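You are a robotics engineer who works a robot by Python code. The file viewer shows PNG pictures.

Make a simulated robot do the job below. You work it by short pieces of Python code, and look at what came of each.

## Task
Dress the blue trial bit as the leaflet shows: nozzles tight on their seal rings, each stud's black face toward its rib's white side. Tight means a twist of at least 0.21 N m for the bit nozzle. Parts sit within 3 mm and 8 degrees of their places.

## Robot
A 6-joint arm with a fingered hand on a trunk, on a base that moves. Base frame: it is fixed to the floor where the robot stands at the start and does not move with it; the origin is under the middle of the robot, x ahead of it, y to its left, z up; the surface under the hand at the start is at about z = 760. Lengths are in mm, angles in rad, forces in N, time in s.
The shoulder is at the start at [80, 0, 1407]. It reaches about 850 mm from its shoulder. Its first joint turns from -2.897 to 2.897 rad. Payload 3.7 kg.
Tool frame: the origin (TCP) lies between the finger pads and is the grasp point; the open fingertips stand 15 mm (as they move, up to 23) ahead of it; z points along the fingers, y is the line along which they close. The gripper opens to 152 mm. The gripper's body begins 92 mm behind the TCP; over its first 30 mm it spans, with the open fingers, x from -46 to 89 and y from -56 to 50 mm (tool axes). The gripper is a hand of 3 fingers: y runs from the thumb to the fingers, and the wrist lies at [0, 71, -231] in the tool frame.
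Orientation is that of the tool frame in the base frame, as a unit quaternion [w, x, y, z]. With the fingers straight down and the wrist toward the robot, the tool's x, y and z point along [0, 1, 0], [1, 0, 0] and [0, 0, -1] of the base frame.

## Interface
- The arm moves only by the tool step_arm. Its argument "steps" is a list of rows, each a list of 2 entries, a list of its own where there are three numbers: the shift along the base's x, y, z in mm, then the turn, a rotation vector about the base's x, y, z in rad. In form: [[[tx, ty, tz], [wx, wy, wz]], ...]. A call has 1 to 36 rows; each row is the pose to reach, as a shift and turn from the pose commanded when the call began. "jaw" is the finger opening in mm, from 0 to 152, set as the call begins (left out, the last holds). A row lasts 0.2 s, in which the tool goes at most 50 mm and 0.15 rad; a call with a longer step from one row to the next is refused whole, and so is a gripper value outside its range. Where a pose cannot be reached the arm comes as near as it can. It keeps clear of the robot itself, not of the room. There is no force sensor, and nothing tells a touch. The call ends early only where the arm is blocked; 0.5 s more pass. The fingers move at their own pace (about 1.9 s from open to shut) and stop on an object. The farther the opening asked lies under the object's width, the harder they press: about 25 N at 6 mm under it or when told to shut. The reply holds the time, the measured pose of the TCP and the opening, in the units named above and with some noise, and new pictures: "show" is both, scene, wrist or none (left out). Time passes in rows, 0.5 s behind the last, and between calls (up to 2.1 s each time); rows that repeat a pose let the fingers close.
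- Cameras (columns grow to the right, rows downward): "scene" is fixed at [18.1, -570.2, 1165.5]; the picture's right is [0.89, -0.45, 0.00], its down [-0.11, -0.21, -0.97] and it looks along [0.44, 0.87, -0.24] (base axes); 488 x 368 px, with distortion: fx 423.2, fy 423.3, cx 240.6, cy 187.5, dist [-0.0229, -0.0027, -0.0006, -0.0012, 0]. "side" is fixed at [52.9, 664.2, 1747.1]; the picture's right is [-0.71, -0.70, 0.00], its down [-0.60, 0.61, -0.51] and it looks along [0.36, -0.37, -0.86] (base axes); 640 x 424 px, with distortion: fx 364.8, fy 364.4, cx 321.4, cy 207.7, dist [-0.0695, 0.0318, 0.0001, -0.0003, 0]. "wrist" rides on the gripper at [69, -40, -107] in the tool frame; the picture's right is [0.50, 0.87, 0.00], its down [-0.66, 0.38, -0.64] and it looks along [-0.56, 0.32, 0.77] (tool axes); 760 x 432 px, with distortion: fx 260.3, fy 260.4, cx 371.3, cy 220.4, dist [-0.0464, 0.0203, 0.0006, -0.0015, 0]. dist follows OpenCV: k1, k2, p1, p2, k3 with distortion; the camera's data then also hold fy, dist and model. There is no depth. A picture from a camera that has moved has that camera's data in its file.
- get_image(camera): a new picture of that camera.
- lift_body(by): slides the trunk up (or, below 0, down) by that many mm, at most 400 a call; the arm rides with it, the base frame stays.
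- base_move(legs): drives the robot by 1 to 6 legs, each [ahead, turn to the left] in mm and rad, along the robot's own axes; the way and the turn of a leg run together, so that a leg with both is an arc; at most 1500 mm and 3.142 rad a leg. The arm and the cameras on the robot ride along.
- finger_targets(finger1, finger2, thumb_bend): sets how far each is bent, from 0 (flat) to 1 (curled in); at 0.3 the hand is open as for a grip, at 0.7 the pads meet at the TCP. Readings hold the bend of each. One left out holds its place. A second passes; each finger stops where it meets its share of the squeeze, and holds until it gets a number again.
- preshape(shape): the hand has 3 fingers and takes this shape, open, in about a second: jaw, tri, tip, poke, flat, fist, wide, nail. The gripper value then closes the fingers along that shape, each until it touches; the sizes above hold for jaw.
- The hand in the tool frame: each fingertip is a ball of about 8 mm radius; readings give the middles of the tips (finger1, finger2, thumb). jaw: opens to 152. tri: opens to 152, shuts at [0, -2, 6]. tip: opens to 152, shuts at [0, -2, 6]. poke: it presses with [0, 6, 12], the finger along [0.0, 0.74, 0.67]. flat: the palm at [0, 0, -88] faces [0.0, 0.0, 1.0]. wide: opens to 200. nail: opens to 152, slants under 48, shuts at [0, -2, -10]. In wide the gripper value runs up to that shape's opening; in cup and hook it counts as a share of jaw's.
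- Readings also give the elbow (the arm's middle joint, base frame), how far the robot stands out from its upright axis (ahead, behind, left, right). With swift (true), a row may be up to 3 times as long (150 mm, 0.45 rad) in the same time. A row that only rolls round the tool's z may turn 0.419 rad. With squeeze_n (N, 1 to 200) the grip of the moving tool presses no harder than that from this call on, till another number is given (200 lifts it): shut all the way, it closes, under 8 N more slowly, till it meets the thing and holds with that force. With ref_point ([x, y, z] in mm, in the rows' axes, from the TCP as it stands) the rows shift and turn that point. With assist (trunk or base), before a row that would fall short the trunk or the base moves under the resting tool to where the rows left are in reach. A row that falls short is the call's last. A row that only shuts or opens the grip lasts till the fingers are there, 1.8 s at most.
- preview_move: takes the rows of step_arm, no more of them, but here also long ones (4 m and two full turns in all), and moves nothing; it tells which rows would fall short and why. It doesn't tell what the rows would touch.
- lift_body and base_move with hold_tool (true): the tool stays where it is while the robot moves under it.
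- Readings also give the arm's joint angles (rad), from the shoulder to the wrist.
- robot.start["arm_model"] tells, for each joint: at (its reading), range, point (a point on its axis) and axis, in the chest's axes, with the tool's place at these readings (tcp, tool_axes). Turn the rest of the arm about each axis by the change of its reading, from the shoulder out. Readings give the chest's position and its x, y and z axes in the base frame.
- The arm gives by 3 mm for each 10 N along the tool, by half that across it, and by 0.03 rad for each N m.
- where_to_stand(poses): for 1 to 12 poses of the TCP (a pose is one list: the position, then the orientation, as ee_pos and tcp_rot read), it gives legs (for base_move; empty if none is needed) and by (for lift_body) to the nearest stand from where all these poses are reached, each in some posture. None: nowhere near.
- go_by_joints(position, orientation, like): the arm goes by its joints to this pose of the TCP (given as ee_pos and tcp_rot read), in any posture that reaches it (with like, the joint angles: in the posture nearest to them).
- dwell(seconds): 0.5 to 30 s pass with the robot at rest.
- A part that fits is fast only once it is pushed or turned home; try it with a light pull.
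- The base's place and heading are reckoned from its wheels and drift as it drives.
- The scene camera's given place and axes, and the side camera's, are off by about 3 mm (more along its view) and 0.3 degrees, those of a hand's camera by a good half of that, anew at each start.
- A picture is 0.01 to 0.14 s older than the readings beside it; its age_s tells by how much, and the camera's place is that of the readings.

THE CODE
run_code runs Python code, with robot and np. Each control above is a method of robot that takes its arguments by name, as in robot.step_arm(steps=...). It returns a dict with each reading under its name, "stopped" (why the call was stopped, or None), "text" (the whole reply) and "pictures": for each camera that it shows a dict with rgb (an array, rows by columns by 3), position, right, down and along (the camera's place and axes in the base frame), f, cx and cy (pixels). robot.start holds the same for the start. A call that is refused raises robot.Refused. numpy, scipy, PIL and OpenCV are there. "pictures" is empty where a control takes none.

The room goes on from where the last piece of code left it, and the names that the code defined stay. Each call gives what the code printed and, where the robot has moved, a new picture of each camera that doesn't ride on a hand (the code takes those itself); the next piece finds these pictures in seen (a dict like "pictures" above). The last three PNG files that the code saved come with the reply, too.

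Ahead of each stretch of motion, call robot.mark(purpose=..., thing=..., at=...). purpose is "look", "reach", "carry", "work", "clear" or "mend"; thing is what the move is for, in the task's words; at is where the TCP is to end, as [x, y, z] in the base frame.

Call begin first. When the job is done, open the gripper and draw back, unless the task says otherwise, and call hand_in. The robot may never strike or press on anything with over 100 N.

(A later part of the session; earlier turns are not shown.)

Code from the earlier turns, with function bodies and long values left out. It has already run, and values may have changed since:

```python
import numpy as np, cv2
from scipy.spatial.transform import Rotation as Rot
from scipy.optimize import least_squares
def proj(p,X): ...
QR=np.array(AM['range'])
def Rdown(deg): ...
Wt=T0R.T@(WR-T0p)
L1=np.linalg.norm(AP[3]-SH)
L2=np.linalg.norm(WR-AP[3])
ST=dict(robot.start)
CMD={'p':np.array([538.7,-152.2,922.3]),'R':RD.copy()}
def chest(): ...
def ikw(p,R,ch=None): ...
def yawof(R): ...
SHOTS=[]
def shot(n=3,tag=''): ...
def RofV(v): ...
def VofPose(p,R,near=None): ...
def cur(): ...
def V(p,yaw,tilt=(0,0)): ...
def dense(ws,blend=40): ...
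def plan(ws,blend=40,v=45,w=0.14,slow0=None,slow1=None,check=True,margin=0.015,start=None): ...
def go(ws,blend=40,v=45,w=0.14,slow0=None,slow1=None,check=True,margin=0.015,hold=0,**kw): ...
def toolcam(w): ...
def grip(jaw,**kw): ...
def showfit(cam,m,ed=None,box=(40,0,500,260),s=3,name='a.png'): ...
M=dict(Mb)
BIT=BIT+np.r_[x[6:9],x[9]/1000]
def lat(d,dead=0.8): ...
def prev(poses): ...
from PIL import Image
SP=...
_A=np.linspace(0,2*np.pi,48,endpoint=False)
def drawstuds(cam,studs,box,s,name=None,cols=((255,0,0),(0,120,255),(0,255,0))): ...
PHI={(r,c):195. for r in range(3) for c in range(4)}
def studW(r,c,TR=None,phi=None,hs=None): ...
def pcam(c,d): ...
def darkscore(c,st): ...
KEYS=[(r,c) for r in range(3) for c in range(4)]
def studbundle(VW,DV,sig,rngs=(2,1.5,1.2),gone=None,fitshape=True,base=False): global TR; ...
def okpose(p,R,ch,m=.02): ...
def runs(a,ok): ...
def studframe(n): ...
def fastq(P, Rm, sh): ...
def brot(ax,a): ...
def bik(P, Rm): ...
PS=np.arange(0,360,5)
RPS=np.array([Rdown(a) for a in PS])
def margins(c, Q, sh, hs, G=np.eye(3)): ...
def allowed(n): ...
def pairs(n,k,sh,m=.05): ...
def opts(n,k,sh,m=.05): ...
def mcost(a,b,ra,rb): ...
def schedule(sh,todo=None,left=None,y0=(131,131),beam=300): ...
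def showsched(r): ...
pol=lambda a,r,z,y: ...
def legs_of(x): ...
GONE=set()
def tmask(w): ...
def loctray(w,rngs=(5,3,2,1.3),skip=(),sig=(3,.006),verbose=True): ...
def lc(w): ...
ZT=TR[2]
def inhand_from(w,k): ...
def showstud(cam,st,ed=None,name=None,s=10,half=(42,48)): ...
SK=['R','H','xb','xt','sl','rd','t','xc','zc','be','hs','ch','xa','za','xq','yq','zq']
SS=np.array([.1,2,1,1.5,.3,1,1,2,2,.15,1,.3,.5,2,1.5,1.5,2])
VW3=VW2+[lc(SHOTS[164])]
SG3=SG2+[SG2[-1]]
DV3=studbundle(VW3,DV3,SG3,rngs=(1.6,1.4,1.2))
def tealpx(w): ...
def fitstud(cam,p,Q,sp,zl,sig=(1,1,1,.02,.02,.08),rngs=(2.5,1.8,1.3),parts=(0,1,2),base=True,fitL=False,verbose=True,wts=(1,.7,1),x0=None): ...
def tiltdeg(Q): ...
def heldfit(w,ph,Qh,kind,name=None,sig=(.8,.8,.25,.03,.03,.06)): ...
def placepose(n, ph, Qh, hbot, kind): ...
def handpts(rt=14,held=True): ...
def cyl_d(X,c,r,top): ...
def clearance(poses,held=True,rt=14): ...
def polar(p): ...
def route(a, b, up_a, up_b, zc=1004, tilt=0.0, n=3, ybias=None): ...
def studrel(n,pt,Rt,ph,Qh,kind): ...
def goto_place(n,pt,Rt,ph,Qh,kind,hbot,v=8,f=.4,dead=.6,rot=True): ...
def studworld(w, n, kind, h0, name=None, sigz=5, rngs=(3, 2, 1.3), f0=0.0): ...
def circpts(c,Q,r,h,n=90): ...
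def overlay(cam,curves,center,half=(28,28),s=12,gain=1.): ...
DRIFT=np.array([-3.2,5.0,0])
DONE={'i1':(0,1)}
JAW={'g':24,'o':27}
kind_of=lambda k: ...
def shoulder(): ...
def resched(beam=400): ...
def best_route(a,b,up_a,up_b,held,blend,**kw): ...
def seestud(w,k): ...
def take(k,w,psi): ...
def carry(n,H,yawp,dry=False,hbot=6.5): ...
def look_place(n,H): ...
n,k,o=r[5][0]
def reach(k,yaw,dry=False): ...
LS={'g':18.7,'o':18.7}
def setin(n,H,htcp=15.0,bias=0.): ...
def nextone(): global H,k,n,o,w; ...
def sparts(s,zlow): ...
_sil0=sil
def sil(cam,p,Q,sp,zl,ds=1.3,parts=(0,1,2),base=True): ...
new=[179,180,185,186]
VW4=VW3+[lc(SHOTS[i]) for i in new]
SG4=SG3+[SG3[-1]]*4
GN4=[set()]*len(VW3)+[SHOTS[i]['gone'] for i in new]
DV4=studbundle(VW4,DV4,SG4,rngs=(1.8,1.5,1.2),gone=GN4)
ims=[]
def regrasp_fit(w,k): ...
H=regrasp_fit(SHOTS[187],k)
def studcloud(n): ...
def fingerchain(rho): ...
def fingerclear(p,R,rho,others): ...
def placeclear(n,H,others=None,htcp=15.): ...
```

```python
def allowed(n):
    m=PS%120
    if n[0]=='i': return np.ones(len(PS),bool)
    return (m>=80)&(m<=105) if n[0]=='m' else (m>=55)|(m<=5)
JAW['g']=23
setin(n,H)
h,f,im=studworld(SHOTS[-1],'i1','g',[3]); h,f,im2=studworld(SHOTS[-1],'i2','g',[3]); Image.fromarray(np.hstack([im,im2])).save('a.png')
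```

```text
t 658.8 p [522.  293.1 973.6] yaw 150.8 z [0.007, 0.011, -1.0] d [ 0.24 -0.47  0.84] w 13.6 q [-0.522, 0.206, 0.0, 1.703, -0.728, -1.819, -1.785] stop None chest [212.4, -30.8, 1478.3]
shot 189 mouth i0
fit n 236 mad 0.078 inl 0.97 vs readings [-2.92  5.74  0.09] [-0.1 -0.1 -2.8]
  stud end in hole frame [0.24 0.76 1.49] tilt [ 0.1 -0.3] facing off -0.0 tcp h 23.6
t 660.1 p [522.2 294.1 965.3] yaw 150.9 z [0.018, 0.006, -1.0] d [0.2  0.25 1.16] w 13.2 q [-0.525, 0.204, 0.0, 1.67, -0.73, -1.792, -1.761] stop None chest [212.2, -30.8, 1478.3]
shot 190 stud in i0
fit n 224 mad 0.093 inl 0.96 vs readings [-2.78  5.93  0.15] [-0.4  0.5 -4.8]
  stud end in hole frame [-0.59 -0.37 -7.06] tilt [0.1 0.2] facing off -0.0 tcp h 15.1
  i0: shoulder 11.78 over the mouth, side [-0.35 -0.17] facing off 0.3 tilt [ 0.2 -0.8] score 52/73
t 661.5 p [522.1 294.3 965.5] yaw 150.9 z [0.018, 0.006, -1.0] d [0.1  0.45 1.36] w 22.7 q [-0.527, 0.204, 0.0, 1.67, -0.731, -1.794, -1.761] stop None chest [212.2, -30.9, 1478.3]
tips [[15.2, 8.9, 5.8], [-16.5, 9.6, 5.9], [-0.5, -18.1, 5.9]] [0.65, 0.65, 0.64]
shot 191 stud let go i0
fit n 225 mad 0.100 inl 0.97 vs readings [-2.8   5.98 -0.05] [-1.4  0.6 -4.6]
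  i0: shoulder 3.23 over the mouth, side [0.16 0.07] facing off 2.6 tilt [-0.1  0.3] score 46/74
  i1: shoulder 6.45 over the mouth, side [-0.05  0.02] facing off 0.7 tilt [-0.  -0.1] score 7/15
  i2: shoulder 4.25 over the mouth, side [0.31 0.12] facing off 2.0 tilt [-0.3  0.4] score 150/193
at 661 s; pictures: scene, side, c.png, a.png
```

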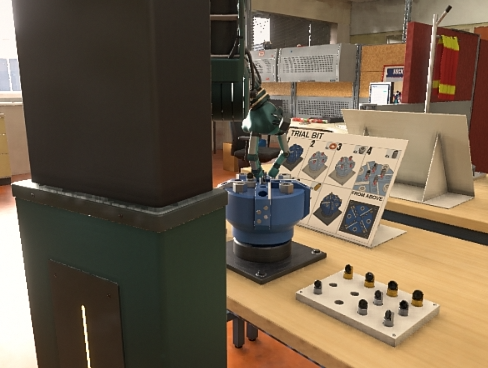

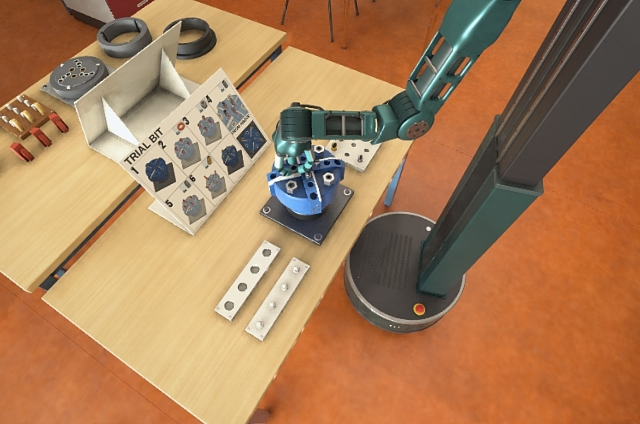

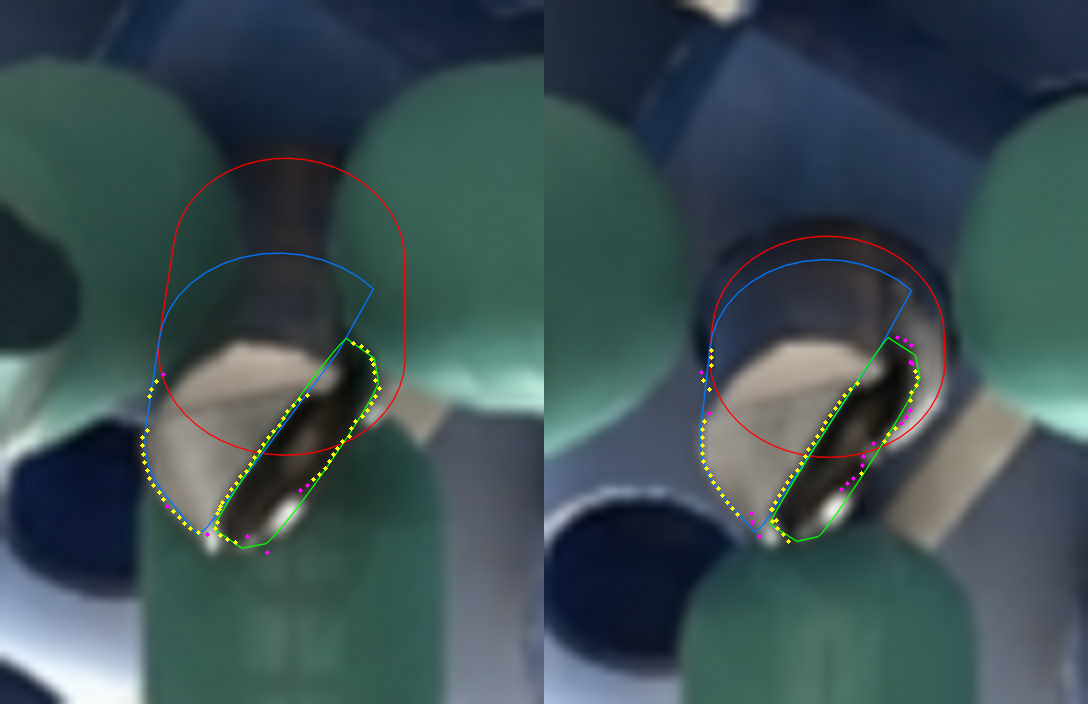

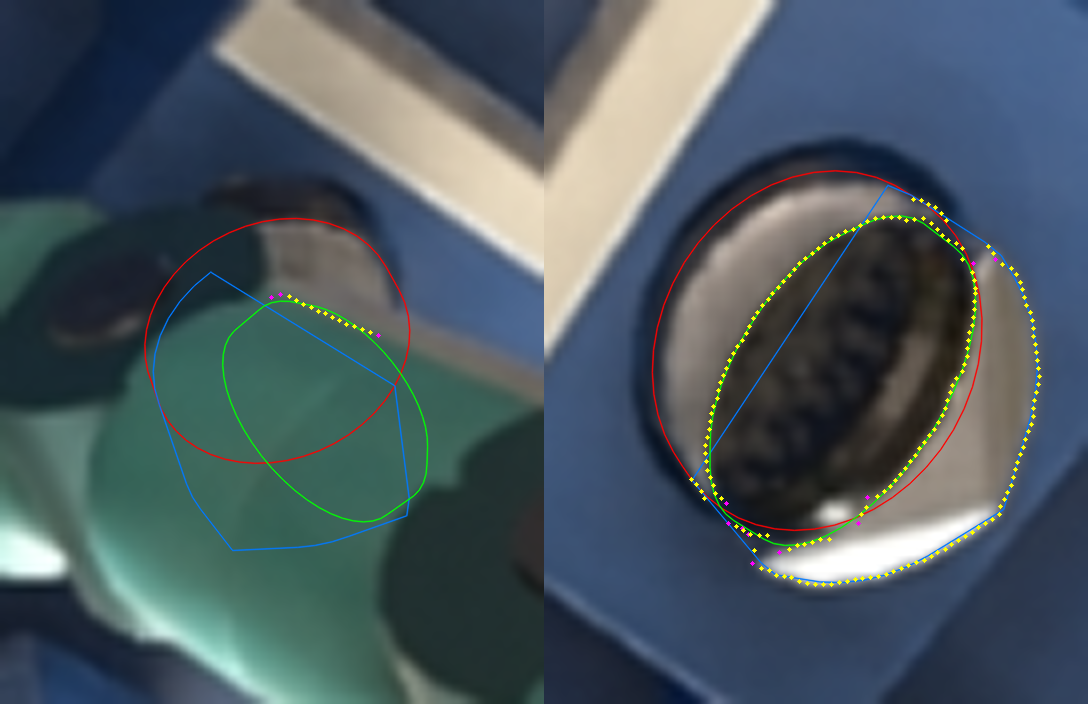

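```python
r=resched(); n,k,o=r[5][0]
ws=reach(k,o[1],dry=True)
# dry run of the carry from the planned grasp
def drycarry(n,k,o):
    p,Q,sp,zl=studW(*k); a=V(np.r_[p[:2],ZT+15.3]-DRIFT,o[1]); Rt=RofV(a); Hh=dict(ph=np.array([0,0,4.3]),Qh=Rt.T@Q,kind=kind_of(k))
    pg,Rg=placepose(n,Hh['ph'],Hh['Qh'],5,Hh['kind']); b=VofPose(pg-DRIFT,Rg,o[2]); z=studframe(n)[1][:,2]
    ws,poses=best_route(a,b,[0,0,48],z*28,True,blend=[14,70,70,16],slow0=(12,9),slow1=(22,14),start=a)
    Q_=np.array([ikw(*x) for x in poses]); print(np.round(ws,2)); print(np.round(Q_[:,[0,1,3,4,5,6]].T,1)); print(placeclear(n,Hh))
np.set_printoptions(linewidth=220); drycarry(n,k,o)
```

```text
cost 2026
i3 (1, 3) psi 235 yaw 69 -> -66  rel 90 -> -109  margin 0.19
m1 (0, 0) psi 80 yaw -86 -> -41  rel -91 -> -99  margin 0.07
m3 (0, 3) psi 210 yaw 10 -> -91  rel 36 -> -130  margin 0.09
m0 (1, 2) psi 95 yaw -90 -> -116  rel -78 -> -166  margin 0.14
m2 (0, 2) psi 325 yaw -177 -> -66  rel -159 -> -112  margin 0.16
o1 (2, 2) psi 85 yaw -71 -> -36  rel -62 -> -100  margin 0.14
o3 (2, 0) psi 175 yaw -10 -> -126  rel -18 -> -160  margin 0.11
o2 (2, 3) psi 330 yaw -172 -> -61  rel -156 -> -105  margin 0.25
o0 (2, 1) psi 100 yaw -67 -> -111  rel -66 -> -162  margin 0.16
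  route tilt 0 bias None rows 17 
  bit [-6, 6, 23, 24, 24, 27, 30, 52, 81, 115, 139, 156, 170, 183, 191, 193, 193] 
  tray [267, 275, 280, 257, 229, 206, 187, 172, 159, 145, 127, 106, 81, 56, 30, 12, 3]
every row is in reach
Traceback (most recent call last):
  File "code144", line 9, in <module>
    np.set_printoptions(linewidth=220); drycarry(n,k,o)
                                        ~~~~~~~~^^^^^^^
  File "code144", line 7, in drycarry
    ws,poses=best_route(a,b,[0,0,48],z*28,True,blend=[14,70,70,16],slow0=(12,9),slow1=(22,14),start=a)
             ~~~~~~~~~~^^^^^^^^^^^^^^^^^^^^^^^^^^^^^^^^^^^^^^^^^^^^^^^^^^^^^^^^^^^^^^^^^^^^^^^^^^^^^^^
  File "code134", line 15, in best_route
    raise RuntimeError('no route')
RuntimeError: no route
at 661 s; pictures: scene, side
```

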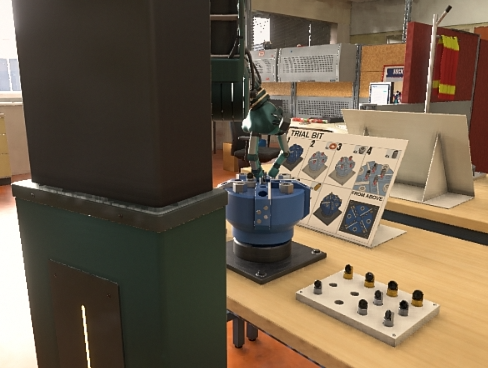

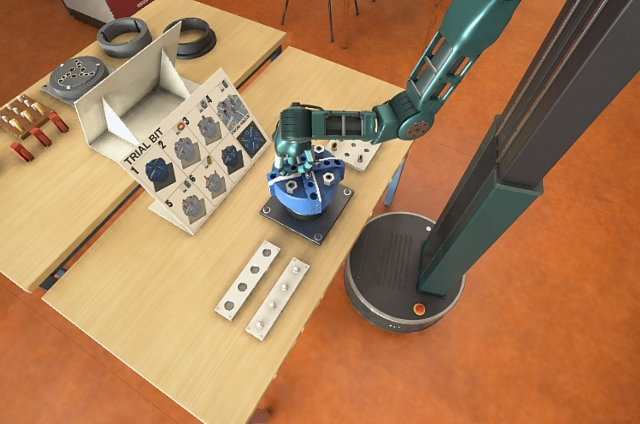

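```python
def bR(Vs): return Rot.from_rotvec(np.c_[Vs[:,4:6],np.zeros(len(Vs))]).as_matrix()@Rot.from_rotvec(np.outer(np.radians(Vs[:,3]),[0,0,1.])).as_matrix()@Rdown(0)
def bikw(P,Rm):
    c,Mx=chest(); return bik((P-c)@Mx,Mx.T@Rm)
def smart_route(a,b,up_a,up_b,held,want=.07,N=26,zc=1004):
    ws=route(a,b,up_a,up_b,zc=zc); A,B=ws[0],ws[-2]
    D=dense([np.r_[x[:3],0,0,0] for x in [a]+ws],[14,70,70,18])[:,:3]; sl=np.r_[0,np.cumsum(np.linalg.norm(np.diff(D,axis=0),axis=1))]
    s0=np.linalg.norm(up_a)*.72; s1=sl[-1]-np.linalg.norm(up_b)*.72; u=np.linspace(0,1,N); P=np.c_[[np.interp(s0+(s1-s0)*u,sl,D[:,i]) for i in range(3)]].T
    e=u-np.sin(2*np.pi*u)/(2*np.pi)*.5; Bs=np.array([np.sin(np.pi*u*j)*np.sin(np.pi*u)**.5 for j in (1,2,3)]); Bs[:,[0,-1]]=0; Ph,rh=handpts(14 if held else 21,held)
    def mk(x):
        Vs=np.c_[P,a[3]+(b[3]-a[3])*e+57.3*x[:3]@Bs,a[4:]+(b[4:]-a[4:])*e[:,None]+(x[3:9].reshape(2,3)@Bs).T]; return Vs
    def F(x):
        Vs=mk(x); Rm=bR(Vs); q,mg=bikw(P,Rm); w_=P+Rm@Wt-shoulder(); over=np.maximum(0,np.linalg.norm(w_,axis=1)-(L1+L2-4))
        m=np.minimum(q-QR[:,0],QR[:,1]-q)[:,[1,3,4,5,6]]; wa=np.minimum(want,np.minimum(m[0]+u[:,None]*.6,m[-1]+(1-u[:,None])*.6))
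        X=(P[:,None]+DRIFT+np.einsum('nij,kj->nki',Rm,Ph)).reshape(-1,3); cl=(np.minimum(cyl_d(X,BIT,80,969),cyl_d(X,BIT,115,962)).reshape(N,-1)-rh).min(1); cw=np.minimum(12,np.minimum(cl[0]+u*200,cl[-1]+(1-u)*200))
        dr=Rot.from_matrix(Rm[1:]@Rm[:-1].transpose(0,2,1)).as_rotvec()
        return np.r_[dr.ravel()*5,(Vs[:,4:]-(a[4:]+(b[4:]-a[4:])*e[:,None])).ravel()*.4,np.maximum(0,wa-m).ravel()*40,over*.5,np.maximum(0,cw-cl)*.3,np.diff(q[:,[4,6]],axis=0).ravel()*1.]
    r=least_squares(F,np.zeros(9),max_nfev=60); Vs=mk(r.x); return list(Vs)+[b]
def best_route(a,b,up_a,up_b,held,blend=None,**kw):
    ws=smart_route(a,b,up_a,up_b,held); poses,_=plan(ws,blend=30,margin=.02,**kw); cl=clearance(poses,held,14 if held else 21)
    Q_=np.array([ikw(*x) for x in poses]); print('  route rows',len(poses),'max lean %.0f deg'%np.degrees(np.linalg.norm(np.array(ws)[:,4:],axis=1).max()),'q5 min %.2f'%Q_[:,5].min(),'max joint step %.2f'%np.abs(np.diff(Q_,axis=0)).max(),'\n  bit',cl[:,0].round().astype(int).tolist(),'\n  tray',cl[:,1].round().astype(int).tolist())
    return ws,poses
def reach(k,yaw,dry=False,jaw=None):
    pk=studW(*k)[0]; b=V(np.r_[pk[:2],ZT+47]-DRIFT,yaw); a=cur(); up=-CMD['R'][:,2]*42
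    kw=dict(slow0=(24,13),slow1=(20,18)); ws,poses=best_route(a,b,up,[0,0,35],False,**kw)
    if dry: print(prev(poses[:36])); return ws
    robot.mark(purpose='reach',thing=('gold' if k[0]==2 else 'grey')+' stud',at=[float(x) for x in np.r_[b[:2],ZT+15].round()])
    go(ws,blend=30,margin=.02,**kw); w=shot(3,'over stud %s'%(k,)); pt,Rt=loctray(w); return w
def carry(n,H,yawp,dry=False,hbot=5.):
    pg,Rg=placepose(n,H['ph'],H['Qh'],hbot,H['kind']); b=VofPose(pg-DRIFT,Rg,yawp); z=studframe(n)[1][:,2]
    kw=dict(slow0=(12,9),slow1=(22,14)); ws,poses=best_route(cur(),b,[0,0,50],z*28,True,**kw)
    if dry: print(prev(poses[:36]),placeclear(n,H)); return ws
    robot.mark(purpose='carry',thing=('gold' if H['kind']=='o' else 'grey')+' stud',at=[float(x) for x in (b[:3]-z*13).round()])
    go(ws,blend=30,margin=.02,**kw); GONE.add(H['k']); return look_place(n,H)
def drycarry(n,k,o):
    p,Q,sp,zl=studW(*k); a=V(np.r_[p[:2],ZT+15.3]-DRIFT,o[1]); Rt=RofV(a); Hh=dict(ph=np.array([0,0,4.3]),Qh=Rt.T@Q,kind=kind_of(k))
    pg,Rg=placepose(n,Hh['ph'],Hh['Qh'],5,Hh['kind']); b=VofPose(pg-DRIFT,Rg,o[2]); z=studframe(n)[1][:,2]
    return best_route(a,b,[0,0,50],z*28,True,slow0=(12,9),slow1=(22,14),start=a)
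for nn,kk,oo in r[5]:
    print(nn,kk)
    try: drycarry(nn,kk,oo)
    except AssertionError as ex: print('  FAIL',ex)
```

```text
i3 (1, 3)
  route rows 25 max lean 39 deg q5 min -1.94 max joint step 0.24 
  bit [199, 199, 195, 184, 172, 162, 151, 140, 127, 107, 85, 67, 57, 60, 41, 28, 24, 24, 20, 19, 13, 13, 7, -6, -15] 
  tray [-10, -10, 8, 28, 44, 59, 74, 88, 102, 116, 128, 138, 147, 156, 164, 173, 182, 192, 202, 214, 227, 242, 249, 245, 239]
m1 (0, 0)
  route rows 16 max lean 17 deg q5 min -1.95 max joint step 0.18 
  bit [49, 49, 48, 45, 36, 30, 32, 20, 18, 13, 13, 13, 13, 6, -6, -15] 
  tray [-10, -10, 6, 44, 85, 126, 163, 195, 221, 242, 258, 272, 285, 289, 284, 279]
m3 (0, 3)
  route rows 25 max lean 49 deg q5 min -1.98 max joint step 0.23 
  bit [171, 171, 169, 163, 156, 149, 141, 130, 111, 85, 65, 55, 52, 56, 63, 41, 29, 28, 21, 20, 14, 12, 6, -6, -15] 
  tray [-10, -10, 6, 22, 34, 46, 58, 70, 82, 96, 108, 120, 131, 138, 144, 152, 166, 184, 198, 210, 221, 232, 236, 230, 225]
m0 (1, 2)
  route rows 16 max lean 1 deg q5 min -1.84 max joint step 0.21 
  bit [143, 143, 141, 126, 105, 80, 59, 45, 28, 19, 13, 13, 13, 6, -6, -15] 
  tray [-10, -10, 8, 44, 81, 113, 138, 159, 182, 206, 231, 258, 282, 289, 284, 279]
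m2 (0, 2)
  route rows 19 max lean 1 deg q5 min -1.88 max joint step 0.14 
  bit [158, 158, 156, 146, 138, 133, 121, 97, 75, 58, 46, 36, 29, 20, 20, 13, 7, -6, -15] 
  tray [-10, -10, 10, 36, 58, 79, 98, 115, 130, 144, 158, 173, 187, 201, 215, 229, 235, 230, 224]
o1 (2, 2)
  route rows 20 max lean 49 deg q5 min -1.93 max joint step 0.32 
  bit [142, 142, 139, 118, 99, 79, 48, 25, 21, 19, 17, 13, 11, 8, 6, 5, 7, 4, -8, -17] 
  tray [-10, -10, 10, 40, 69, 102, 129, 150, 172, 189, 204, 216, 237, 260, 278, 294, 307, 316, 312, 305]
o3 (2, 0)
  route rows 27 max lean 40 deg q5 min -1.98 max joint step 0.24 
  bit [-2, -2, 0, 4, 9, 16, 25, 35, 46, 47, 45, 43, 40, 36, 34, 34, 34, 37, 38, 37, 30, 23, 15, 10, 3, -9, -17] 
  tray [-10, -10, 1, 9, 15, 21, 27, 33, 40, 47, 54, 63, 78, 93, 103, 114, 126, 142, 157, 169, 181, 190, 196, 201, 199, 191, 185]
o2 (2, 3)
  route rows 20 max lean 25 deg q5 min -1.86 max joint step 0.14 
  bit [196, 196, 194, 185, 176, 168, 160, 146, 121, 99, 80, 64, 52, 43, 31, 19, 11, 3, -9, -17] 
  tray [-10, -10, 8, 32, 53, 72, 89, 105, 119, 131, 140, 149, 160, 172, 184, 195, 200, 198, 191, 186]
o0 (2, 1)
  route rows 17 max lean 38 deg q5 min -1.94 max joint step 0.23 
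  bit [93, 92, 91, 78, 61, 41, 34, 26, 20, 16, 13, 9, 6, 7, 4, -8, -17] 
  tray [-10, -10, 8, 45, 84, 118, 148, 173, 190, 205, 223, 249, 281, 307, 321, 315, 309]
at 661 s; pictures: none, as the robot has not moved
```

```python
_pairs0=pairs
def pairs(n,k,sh,m=.05):
    ok,qk,qp,mg=_pairs0(n,k,sh,m); p,Q,sp,zl=studW(*k); Ph,rh=handpts(21,False)
    X=(p+[0,0,4]+np.einsum('nij,kj->nki',Q@RPS,Ph)).reshape(-1,3); cl=(cyl_d(X,BIT,115,960).reshape(len(PS),-1)-rh).min(1)
    return ok&(cl>15),qk,qp,mg
def take(k,w,psi):
    kind=kind_of(k); st,im0=seestud(w,k); pt,Rt=w['loc']; pk=st[0]
    dy=(PHI[k]+psi-yawof(Rt)+180)%360-180; dy=0 if abs(dy)<2 else dy
    d=lat(np.r_[pk[:2],ZT+15.4]-pt,.4); c=cur(); kw=dict(jaw=JAW[kind]) if abs(ST['grip_width']-JAW[kind])>2.9 else {}
    go([c+np.r_[d[:2],d[2]*.4,dy*.7,0,0],c+np.r_[d,dy,0,0]],blend=5,v=14,**kw)
    w=shot(2,'at stud %s'%(k,)); pt,Rt=loctray(w); off=pt-np.r_[pk[:2],ZT]; print('  tcp over tray',off)
    assert np.hypot(*off[:2])<2.2 and 13.5<off[2]<17.2,'off'
    st,im1=seestud(w,k); grip(0,squeeze_n=16)
    w=shot(3,'gripped %s'%(k,)); pt,Rt=loctray(w,skip=(k,)); H=regrasp_fit(w,k)
    Image.fromarray(np.hstack([im0,im1,showstud(toolcam(w),(H['ph'],H['Qh'],SP[kind],-11),None,s=8,half=(34,44))])).save('a.png'); return H
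r=resched(); ws=nextone()
```

```text
cost 2075
i3 (1, 3) psi 235 yaw 69 -> -66  rel 90 -> -109  margin 0.19
m1 (0, 0) psi 80 yaw -86 -> -41  rel -91 -> -99  margin 0.07
m3 (0, 3) psi 210 yaw 10 -> -91  rel 36 -> -130  margin 0.09
m0 (1, 2) psi 95 yaw -90 -> -116  rel -78 -> -166  margin 0.14
m2 (0, 2) psi 325 yaw -177 -> -66  rel -159 -> -112  margin 0.16
o0 (2, 1) psi 100 yaw -67 -> -111  rel -66 -> -162  margin 0.16
o2 (2, 3) psi 330 yaw -172 -> -61  rel -156 -> -105  margin 0.25
o1 (2, 2) psi 85 yaw -71 -> -36  rel -62 -> -100  margin 0.14
o3 (2, 0) psi 210 yaw 25 -> -91  rel 17 -> -125  margin 0.11
i3 (1, 3) psi 235 yaw 69 -> -66 rel 90 -> -109 margin 0.19
  route rows 16 max lean 5 deg q5 min -1.94 max joint step 0.19 
  bit [-6, 7, 23, 23, 23, 28, 36, 62, 95, 121, 142, 162, 180, 191, 193, 193] 
  tray [267, 275, 276, 251, 224, 201, 183, 168, 154, 138, 118, 92, 60, 32, 13, 3]
t 665.1 p [ 582.3 -103.6  823.1] yaw 69.0 z [0.003, 0.004, -1.0] d [ 2.17 -0.63  0.13] w 24.0 q [0.684, 0.134, 0.0, 1.22, -0.675, -1.541, -1.264] stop None chest [212.5, -31.2, 1478.3]
shot 192 over stud (1, 3)
tray fit n 537 mad 0.20 inl 0.83 vs readings [-2.44  3.77 -0.46] [-3.5 -2.3 -3.1]
stud fit n [12 50 71] mad 0.18 shift [0.07 0.05 0.01] turn deg [-0.   0.  -1.5] 
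  facing 192.4
t 666.5 p [ 578.3 -101.3  792. ] yaw 69.1 z [0.003, 0.004, -1.0] d [0.51 0.15 0.19] w 24.0 q [0.677, 0.169, 0.0, 1.047, -0.682, -1.436, -1.171] stop None chest [212.0, -31.1, 1478.3]
shot 193 at stud (1, 3)
tray fit n 524 mad 0.20 inl 0.84 vs readings [-2.31  3.57 -0.37] [-2.4 -2.4 -4. ]
  tcp over tray [-0.79  0.82 15.91]
stud fit n [26 51 87] mad 0.21 shift [0.07 0.   0.04] turn deg [ 0.1 -0.   2.7] 
  facing 195.1
t 667.6 p [ 578.7 -101.1  791.8] yaw 69.1 z [0.004, 0.001, -1.0] d [ 0.91  0.35 -0.01] w 13.5 q [0.677, 0.169, 0.0, 1.045, -0.681, -1.436, -1.171] stop None chest [212.4, -31.0, 1478.3]
tips [[10.5, 6.3, 4.4], [-13.6, 7.6, 5.7], [-0.9, -14.3, 4.7]] [0.68, 0.67, 0.66]
shot 194 gripped (1, 3)
tray fit n 453 mad 0.15 inl 0.88 vs readings [-2.47  3.71 -0.45] [-1.6 -1.4 -4.2]
stud fit n [ 0 56 85] mad 0.27 shift [ 0.68 -0.36 -0.01] turn deg [0.2 0.3 0.4] 
  in hand [-0.15 -0.86  4.67] [ 0.  0. -1.]
  route rows 25 max lean 39 deg q5 min -1.94 max joint step 0.25 
  bit [197, 197, 193, 182, 170, 160, 149, 138, 125, 106, 85, 67, 57, 60, 41, 28, 25, 24, 21, 20, 14, 13, 7, -5, -15] 
  tray [-10, -10, 9, 28, 44, 59, 74, 88, 102, 116, 128, 138, 146, 156, 164, 173, 182, 192, 202, 214, 227, 242, 249, 244, 239]
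every row is in reach {14: (6.8, 9.8), 17: (4.9, 7.7), 18.5: (4.0, 6.5), 20: (3.1, 5.4)}
at 668 s; pictures: scene, side, a.png
```

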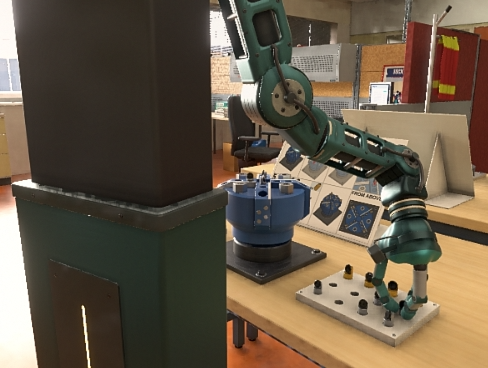

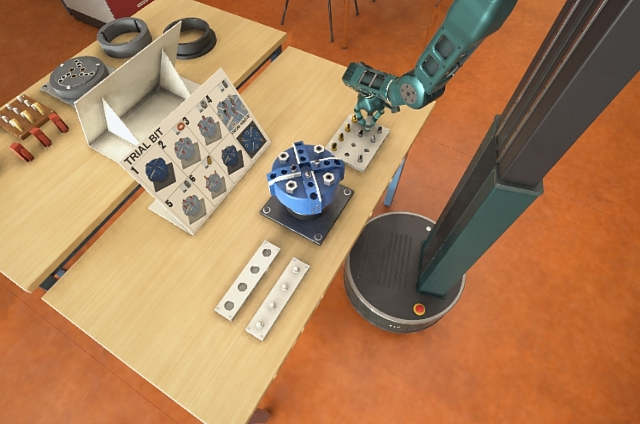

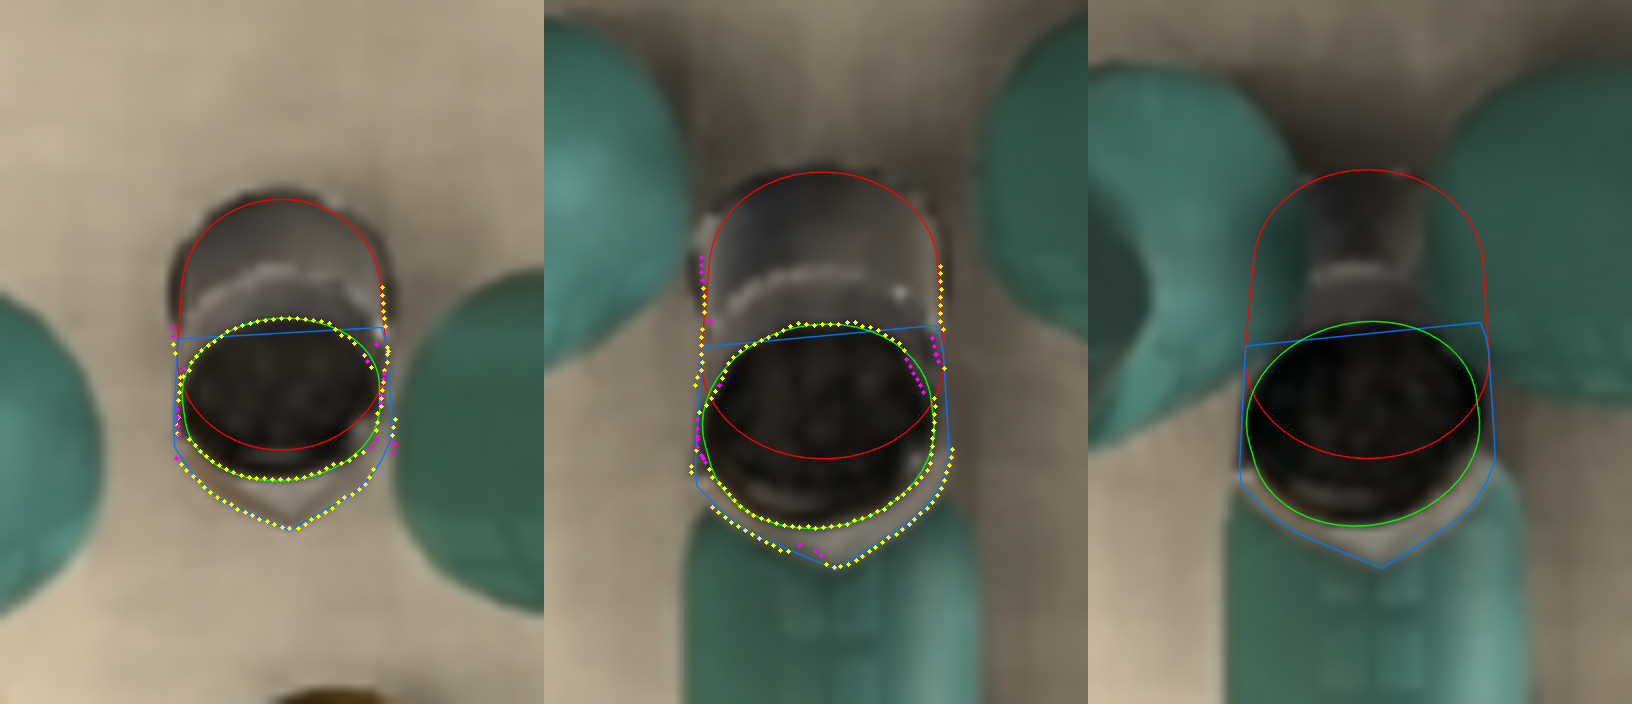

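```python
w=carry(n,H,o[2])
ims=[studworld(w,m,'g',[3],sigz=.4)[2] for m in ('i0','i1','i2')]; Image.fromarray(np.hstack(ims)).save('a.png')
```

```text
route rows 25 max lean 39 deg q5 min -1.94 max joint step 0.25 
  bit [197, 197, 193, 182, 170, 160, 149, 138, 125, 106, 85, 67, 57, 60, 41, 28, 25, 24, 21, 20, 14, 13, 7, -5, -15] 
  tray [-10, -10, 9, 28, 44, 59, 74, 88, 102, 116, 128, 138, 146, 156, 164, 173, 182, 192, 202, 214, 227, 242, 249, 244, 239]
t 673.1 p [532.9 249.4 979.3] yaw -67.4 z [-0.002, -0.0, -1.0] d [-1.14 -0.21  0.97] w 13.0 q [-0.021, 0.117, 0.0, 1.845, 0.703, -1.766, 1.948] stop None chest [212.4, -30.9, 1478.3]
shot 195 stud over i3
fit n 196 mad 0.130 inl 0.95 vs readings [-1.98  2.46  0.23] [-1.   1.1 -2.7]
stud fit n [18 48 79] mad 0.21 shift [-0.34 -0.44  0.01] turn deg [-1.  -1.3 -1.1] 
  held: shoulder [-0.16 -0.31  4.66] bottom [ 0.35 -0.32 23.36] axis [-0.03  0.   -1.  ] psi 35.6
  stud end in hole frame [-2.22 -1.49  5.53] tilt [-0.8 -1.1] facing off -1.2 tcp h 28.9
  i0: shoulder 3.44 over the mouth, side [0.13 0.13] facing off 4.2 tilt [-0.2  0.6] score 66/89
  i1: shoulder 2.86 over the mouth, side [-0.09 -0.04] facing off 13.3 tilt [ 0.1 -0.3] score 9/13
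  i2: shoulder 2.94 over the mouth, side [ 0.01 -0.  ] facing off -6.0 tilt [0.1 0.2] score 39/62
at 673 s; pictures: scene, side, b.png, a.png
```

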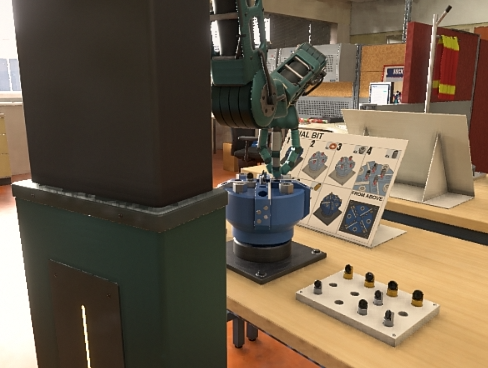

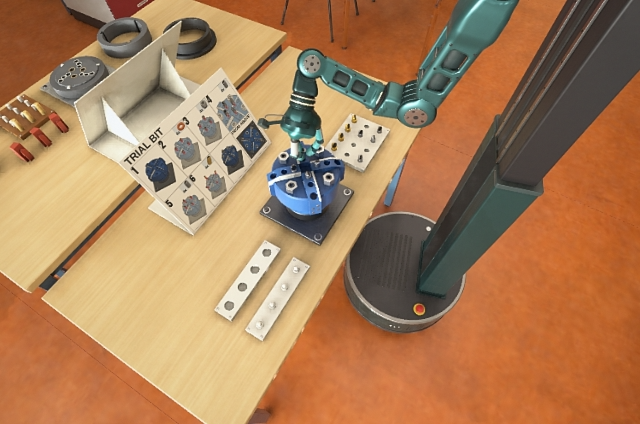

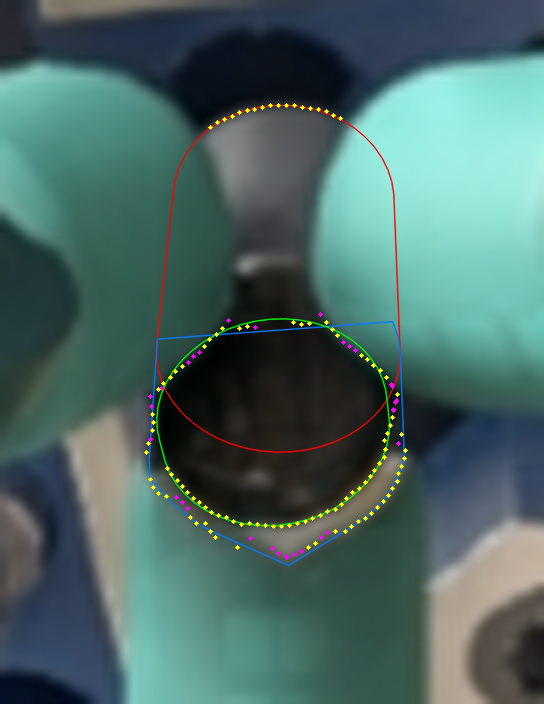

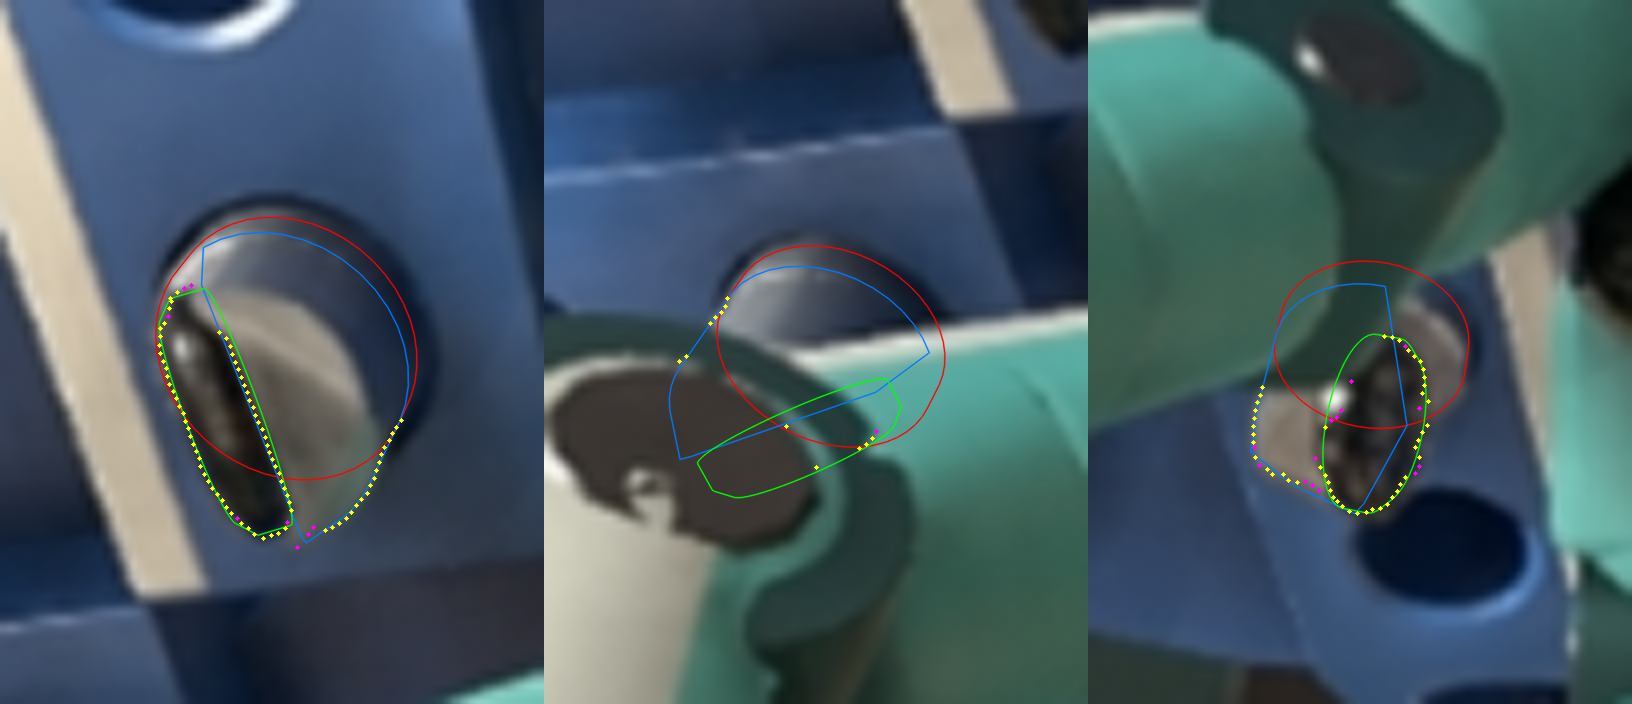

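```python
DRIFT=np.array([-2.2,2.8,0]); setin(n,H,bias=-1.)
```

```text
t 674.2 p [533.3 252.  976.1] yaw -67.4 z [-0.022, -0.013, -1.0] d [-1.04  0.08  1.5 ] w 13.0 q [-0.026, 0.134, 0.0, 1.81, 0.705, -1.768, 1.955] stop None chest [212.2, -31.0, 1478.3]
shot 196 mouth i3
fit n 165 mad 0.134 inl 0.95 vs readings [-3.05  2.15 -0.11] [-0.6  0.9 -1.7]
  stud end in hole frame [-0.29  0.3   2.26] tilt [-0.2  0. ] facing off -0.2 tcp h 25.6
t 675.7 p [533.4 252.7 965.9] yaw -66.9 z [-0.022, -0.013, -1.0] d [-1.17  0.75  1.92] w 12.5 q [-0.024, 0.131, 0.0, 1.772, 0.702, -1.742, 1.922] stop None chest [212.2, -31.1, 1478.3]
shot 197 stud in i3
fit n 160 mad 0.110 inl 0.97 vs readings [-2.06  2.19 -1.07] [-1.1  1.3 -2.3]
  stud end in hole frame [ 0.25 -0.15 -8.49] tilt [-0.1  0. ] facing off 0.3 tcp h 14.9
  i3: shoulder 10.01 over the mouth, side [-0.05 -0.05] facing off -1.5 tilt [0.1 0.1] score 81/128
t 677.1 p [533.6 252.9 965.9] yaw -66.9 z [-0.022, -0.013, -1.0] d [-0.97  0.95  1.92] w 22.6 q [-0.024, 0.131, 0.0, 1.772, 0.702, -1.742, 1.922] stop None chest [212.3, -31.0, 1478.3]
tips [[15.8, 9.2, 5.7], [-16.5, 10.3, 5.8], [0.4, -18.9, 5.0]] [0.65, 0.64, 0.64]
shot 198 stud let go i3
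fit n 151 mad 0.103 inl 0.97 vs readings [-1.98  2.27 -0.99] [-1.1  0.6 -1.9]
  i3: shoulder 3.13 over the mouth, side [-0.05 -0.28] facing off 3.3 tilt [0.4 0.1] score 100/141
at 677 s; pictures: scene, side, c.png
```

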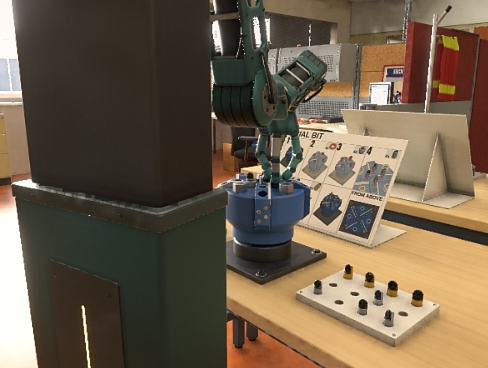

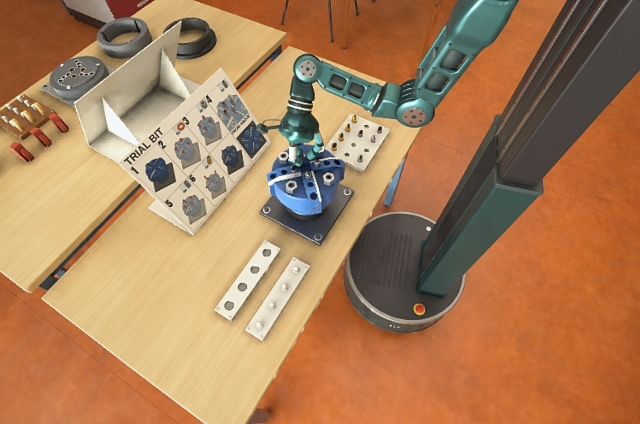

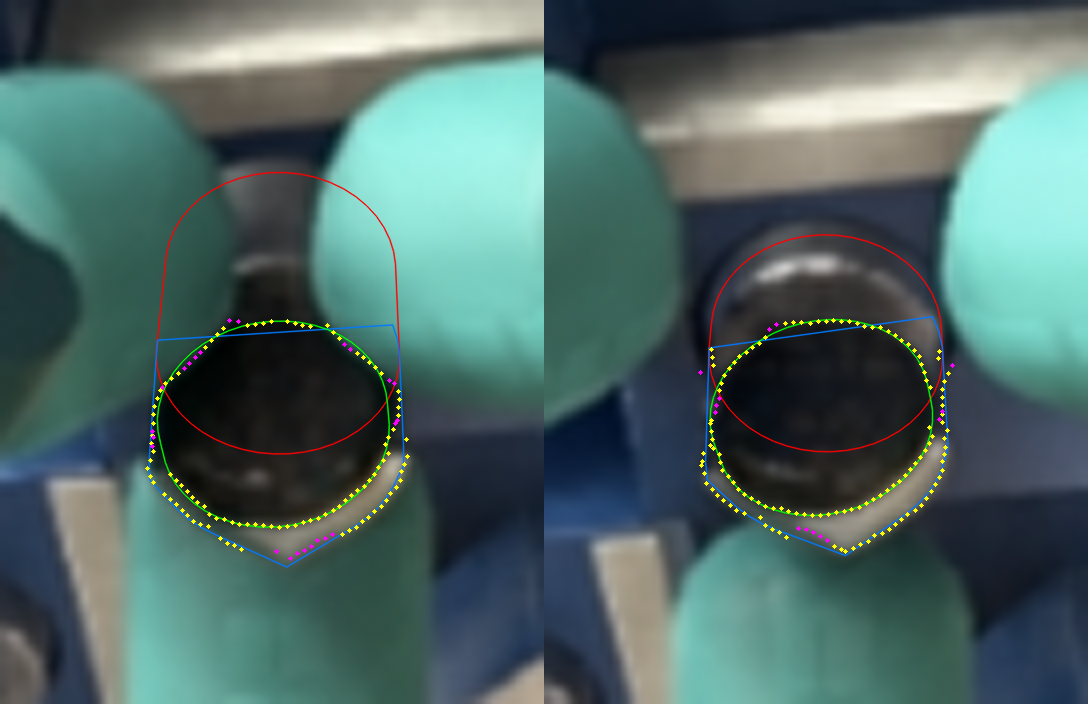

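```python
r=resched(); ws=nextone()
```

```text
cost 1780
m1 (0, 0) psi 80 yaw -86 -> -41  rel -92 -> -99  margin 0.08
m3 (0, 3) psi 210 yaw 10 -> -91  rel 36 -> -130  margin 0.08
m0 (1, 2) psi 95 yaw -90 -> -116  rel -78 -> -166  margin 0.13
m2 (0, 2) psi 325 yaw -177 -> -66  rel -159 -> -112  margin 0.16
o0 (2, 1) psi 100 yaw -67 -> -111  rel -66 -> -162  margin 0.16
o2 (2, 3) psi 330 yaw -172 -> -61  rel -156 -> -106  margin 0.26
o1 (2, 2) psi 85 yaw -71 -> -36  rel -63 -> -100  margin 0.15
o3 (2, 0) psi 210 yaw 25 -> -91  rel 16 -> -126  margin 0.10
m1 (0, 0) psi 80 yaw -86 -> -41 rel -92 -> -99 margin 0.08
  route rows 13 max lean 3 deg q5 min -1.94 max joint step 0.16 
  bit [-7, 5, 22, 24, 24, 26, 29, 25, 30, 40, 45, 45, 45] 
  tray [235, 243, 250, 234, 213, 193, 168, 134, 96, 57, 29, 12, 3]
t 680.1 p [495.3  33.3 823.9] yaw -86.0 z [-0.004, 0.002, -1.0] d [1.57 1.   0.93] w 22.5 q [0.75, -0.182, 0.0, 1.573, 0.667, -1.613, 1.239] stop None chest [212.5, -31.1, 1478.3]
shot 199 over stud (0, 0)
tray fit n 406 mad 0.18 inl 0.81 vs readings [-3.93  1.59 -0.71] [ 0.3  4.3 -4.1]
stud fit n [20 14 54] mad 0.12 shift [-0.05 -0.01  0.  ] turn deg [0.  0.  0.4] 
  facing 194.4
t 681.4 p [494.2  33.7 791.9] yaw -86.0 z [-0.004, 0.002, -1.0] d [-0.45  1.79  0.59] w 22.5 q [0.75, -0.147, 0.0, 1.412, 0.667, -1.515, 1.161] stop None chest [212.2, -31.1, 1478.3]
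shot 200 at stud (0, 0)
tray fit n 319 mad 0.24 inl 0.80 vs readings [-4.03  2.23 -0.36] [ 3.  -0.3 -4.3]
  tcp over tray [-1.79  1.12 15.8 ]
stud fit n [18 19 62] mad 0.21 shift [ 0.12 -0.48 -0.02] turn deg [-0.1 -0.  -1.2] 
  facing 193.3
t 682.5 p [494.7  33.3 791.4] yaw -86.0 z [-0.004, -0.0, -1.0] d [0.05 1.39 0.09] w 11.9 q [0.752, -0.147, 0.0, 1.41, 0.667, -1.513, 1.159] stop None chest [212.5, -31.2, 1478.3]
tips [[12.6, 6.6, 6.7], [-12.1, 6.8, 6.2], [0.5, -12.2, 5.5]] [0.67, 0.67, 0.67]
shot 201 gripped (0, 0)
tray fit n 379 mad 0.18 inl 0.85 vs readings [-3.71  2.02 -0.4 ] [ 0.8  0.1 -3. ]
stud fit n [ 0 17 63] mad 0.20 shift [ 0.6  -0.21  0.01] turn deg [-0.2  0.2  0.6] 
  in hand [0.67 0.41 3.91] [-0.01  0.   -1.  ]
  route rows 16 max lean 18 deg q5 min -1.95 max joint step 0.19 
  bit [49, 49, 49, 46, 37, 32, 33, 20, 19, 13, 13, 13, 12, 6, -7, -15] 
  tray [-10, -10, 6, 44, 85, 126, 163, 194, 219, 240, 256, 271, 284, 289, 284, 279]
every row is in reach {14: (3.5, 4.7), 17: (3.7, 4.7), 18.5: (3.9, 4.8), 20: (4.2, 4.9)}
at 683 s; pictures: scene, side, a.png
```

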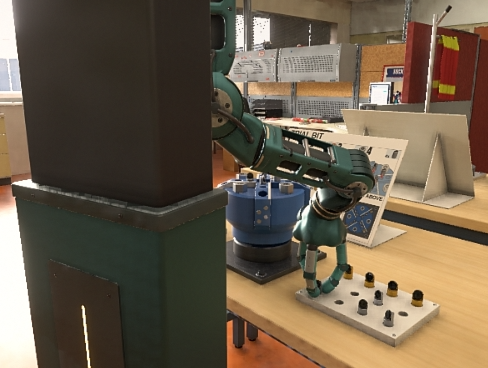

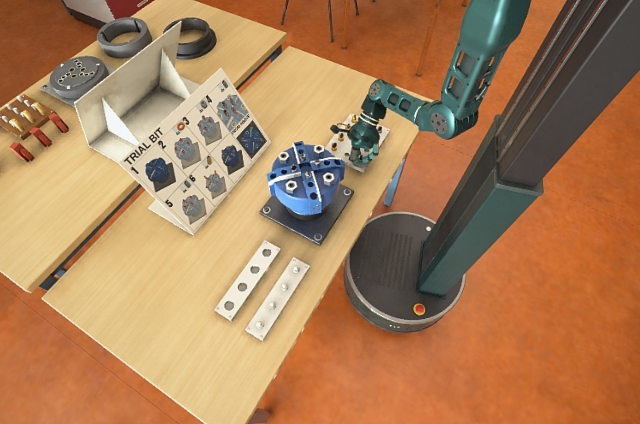

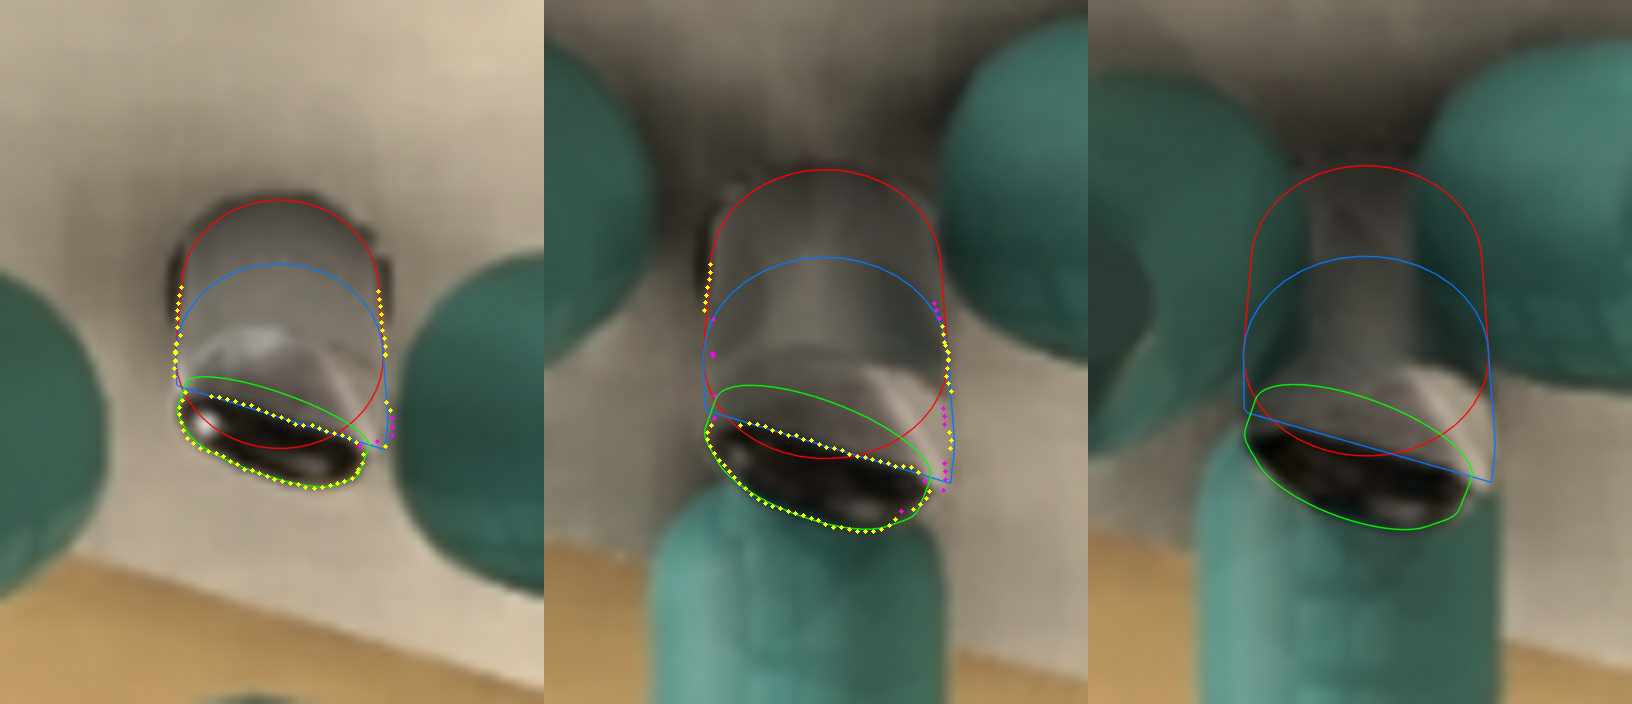

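```python
w=carry(n,H,o[2]); showfit(w['cb'],M,w['ed'],box=(0,0,760,300),s=2,name='a.png')
```

```text
route rows 16 max lean 18 deg q5 min -1.95 max joint step 0.19 
  bit [49, 49, 49, 46, 37, 32, 33, 20, 19, 13, 13, 13, 12, 6, -7, -15] 
  tray [-10, -10, 6, 44, 85, 126, 163, 194, 219, 240, 256, 271, 284, 289, 284, 279]
t 686.2 p [456.7 297.4 980.2] yaw -41.0 z [-0.003, -0.008, -1.0] d [ 1.36 -0.42  2.64] w 11.8 q [-0.278, 0.129, 0.0, 1.834, 0.742, -1.901, 1.806] stop None chest [212.4, -31.0, 1478.3]
shot 202 stud over m1
fit n 187 mad 0.106 inl 0.97 vs readings [-2.39  2.3  -0.27] [-0.2  0.1 -1.5]
stud fit n [19 18 55] mad 0.20 shift [-0.41 -0.01 -0.03] turn deg [-1.5  0.8 -0.1] 
  held: shoulder [1.07 0.33 3.94] bottom [ 1.4  -0.26 22.62] axis [-0.02  0.03 -1.  ] psi -170.2
  stud end in hole frame [-0.76  0.54  7.47] tilt [-1.5  0.8] facing off -0.5 tcp h 30.1
at 686 s; pictures: scene, side, b.png, a.png
```

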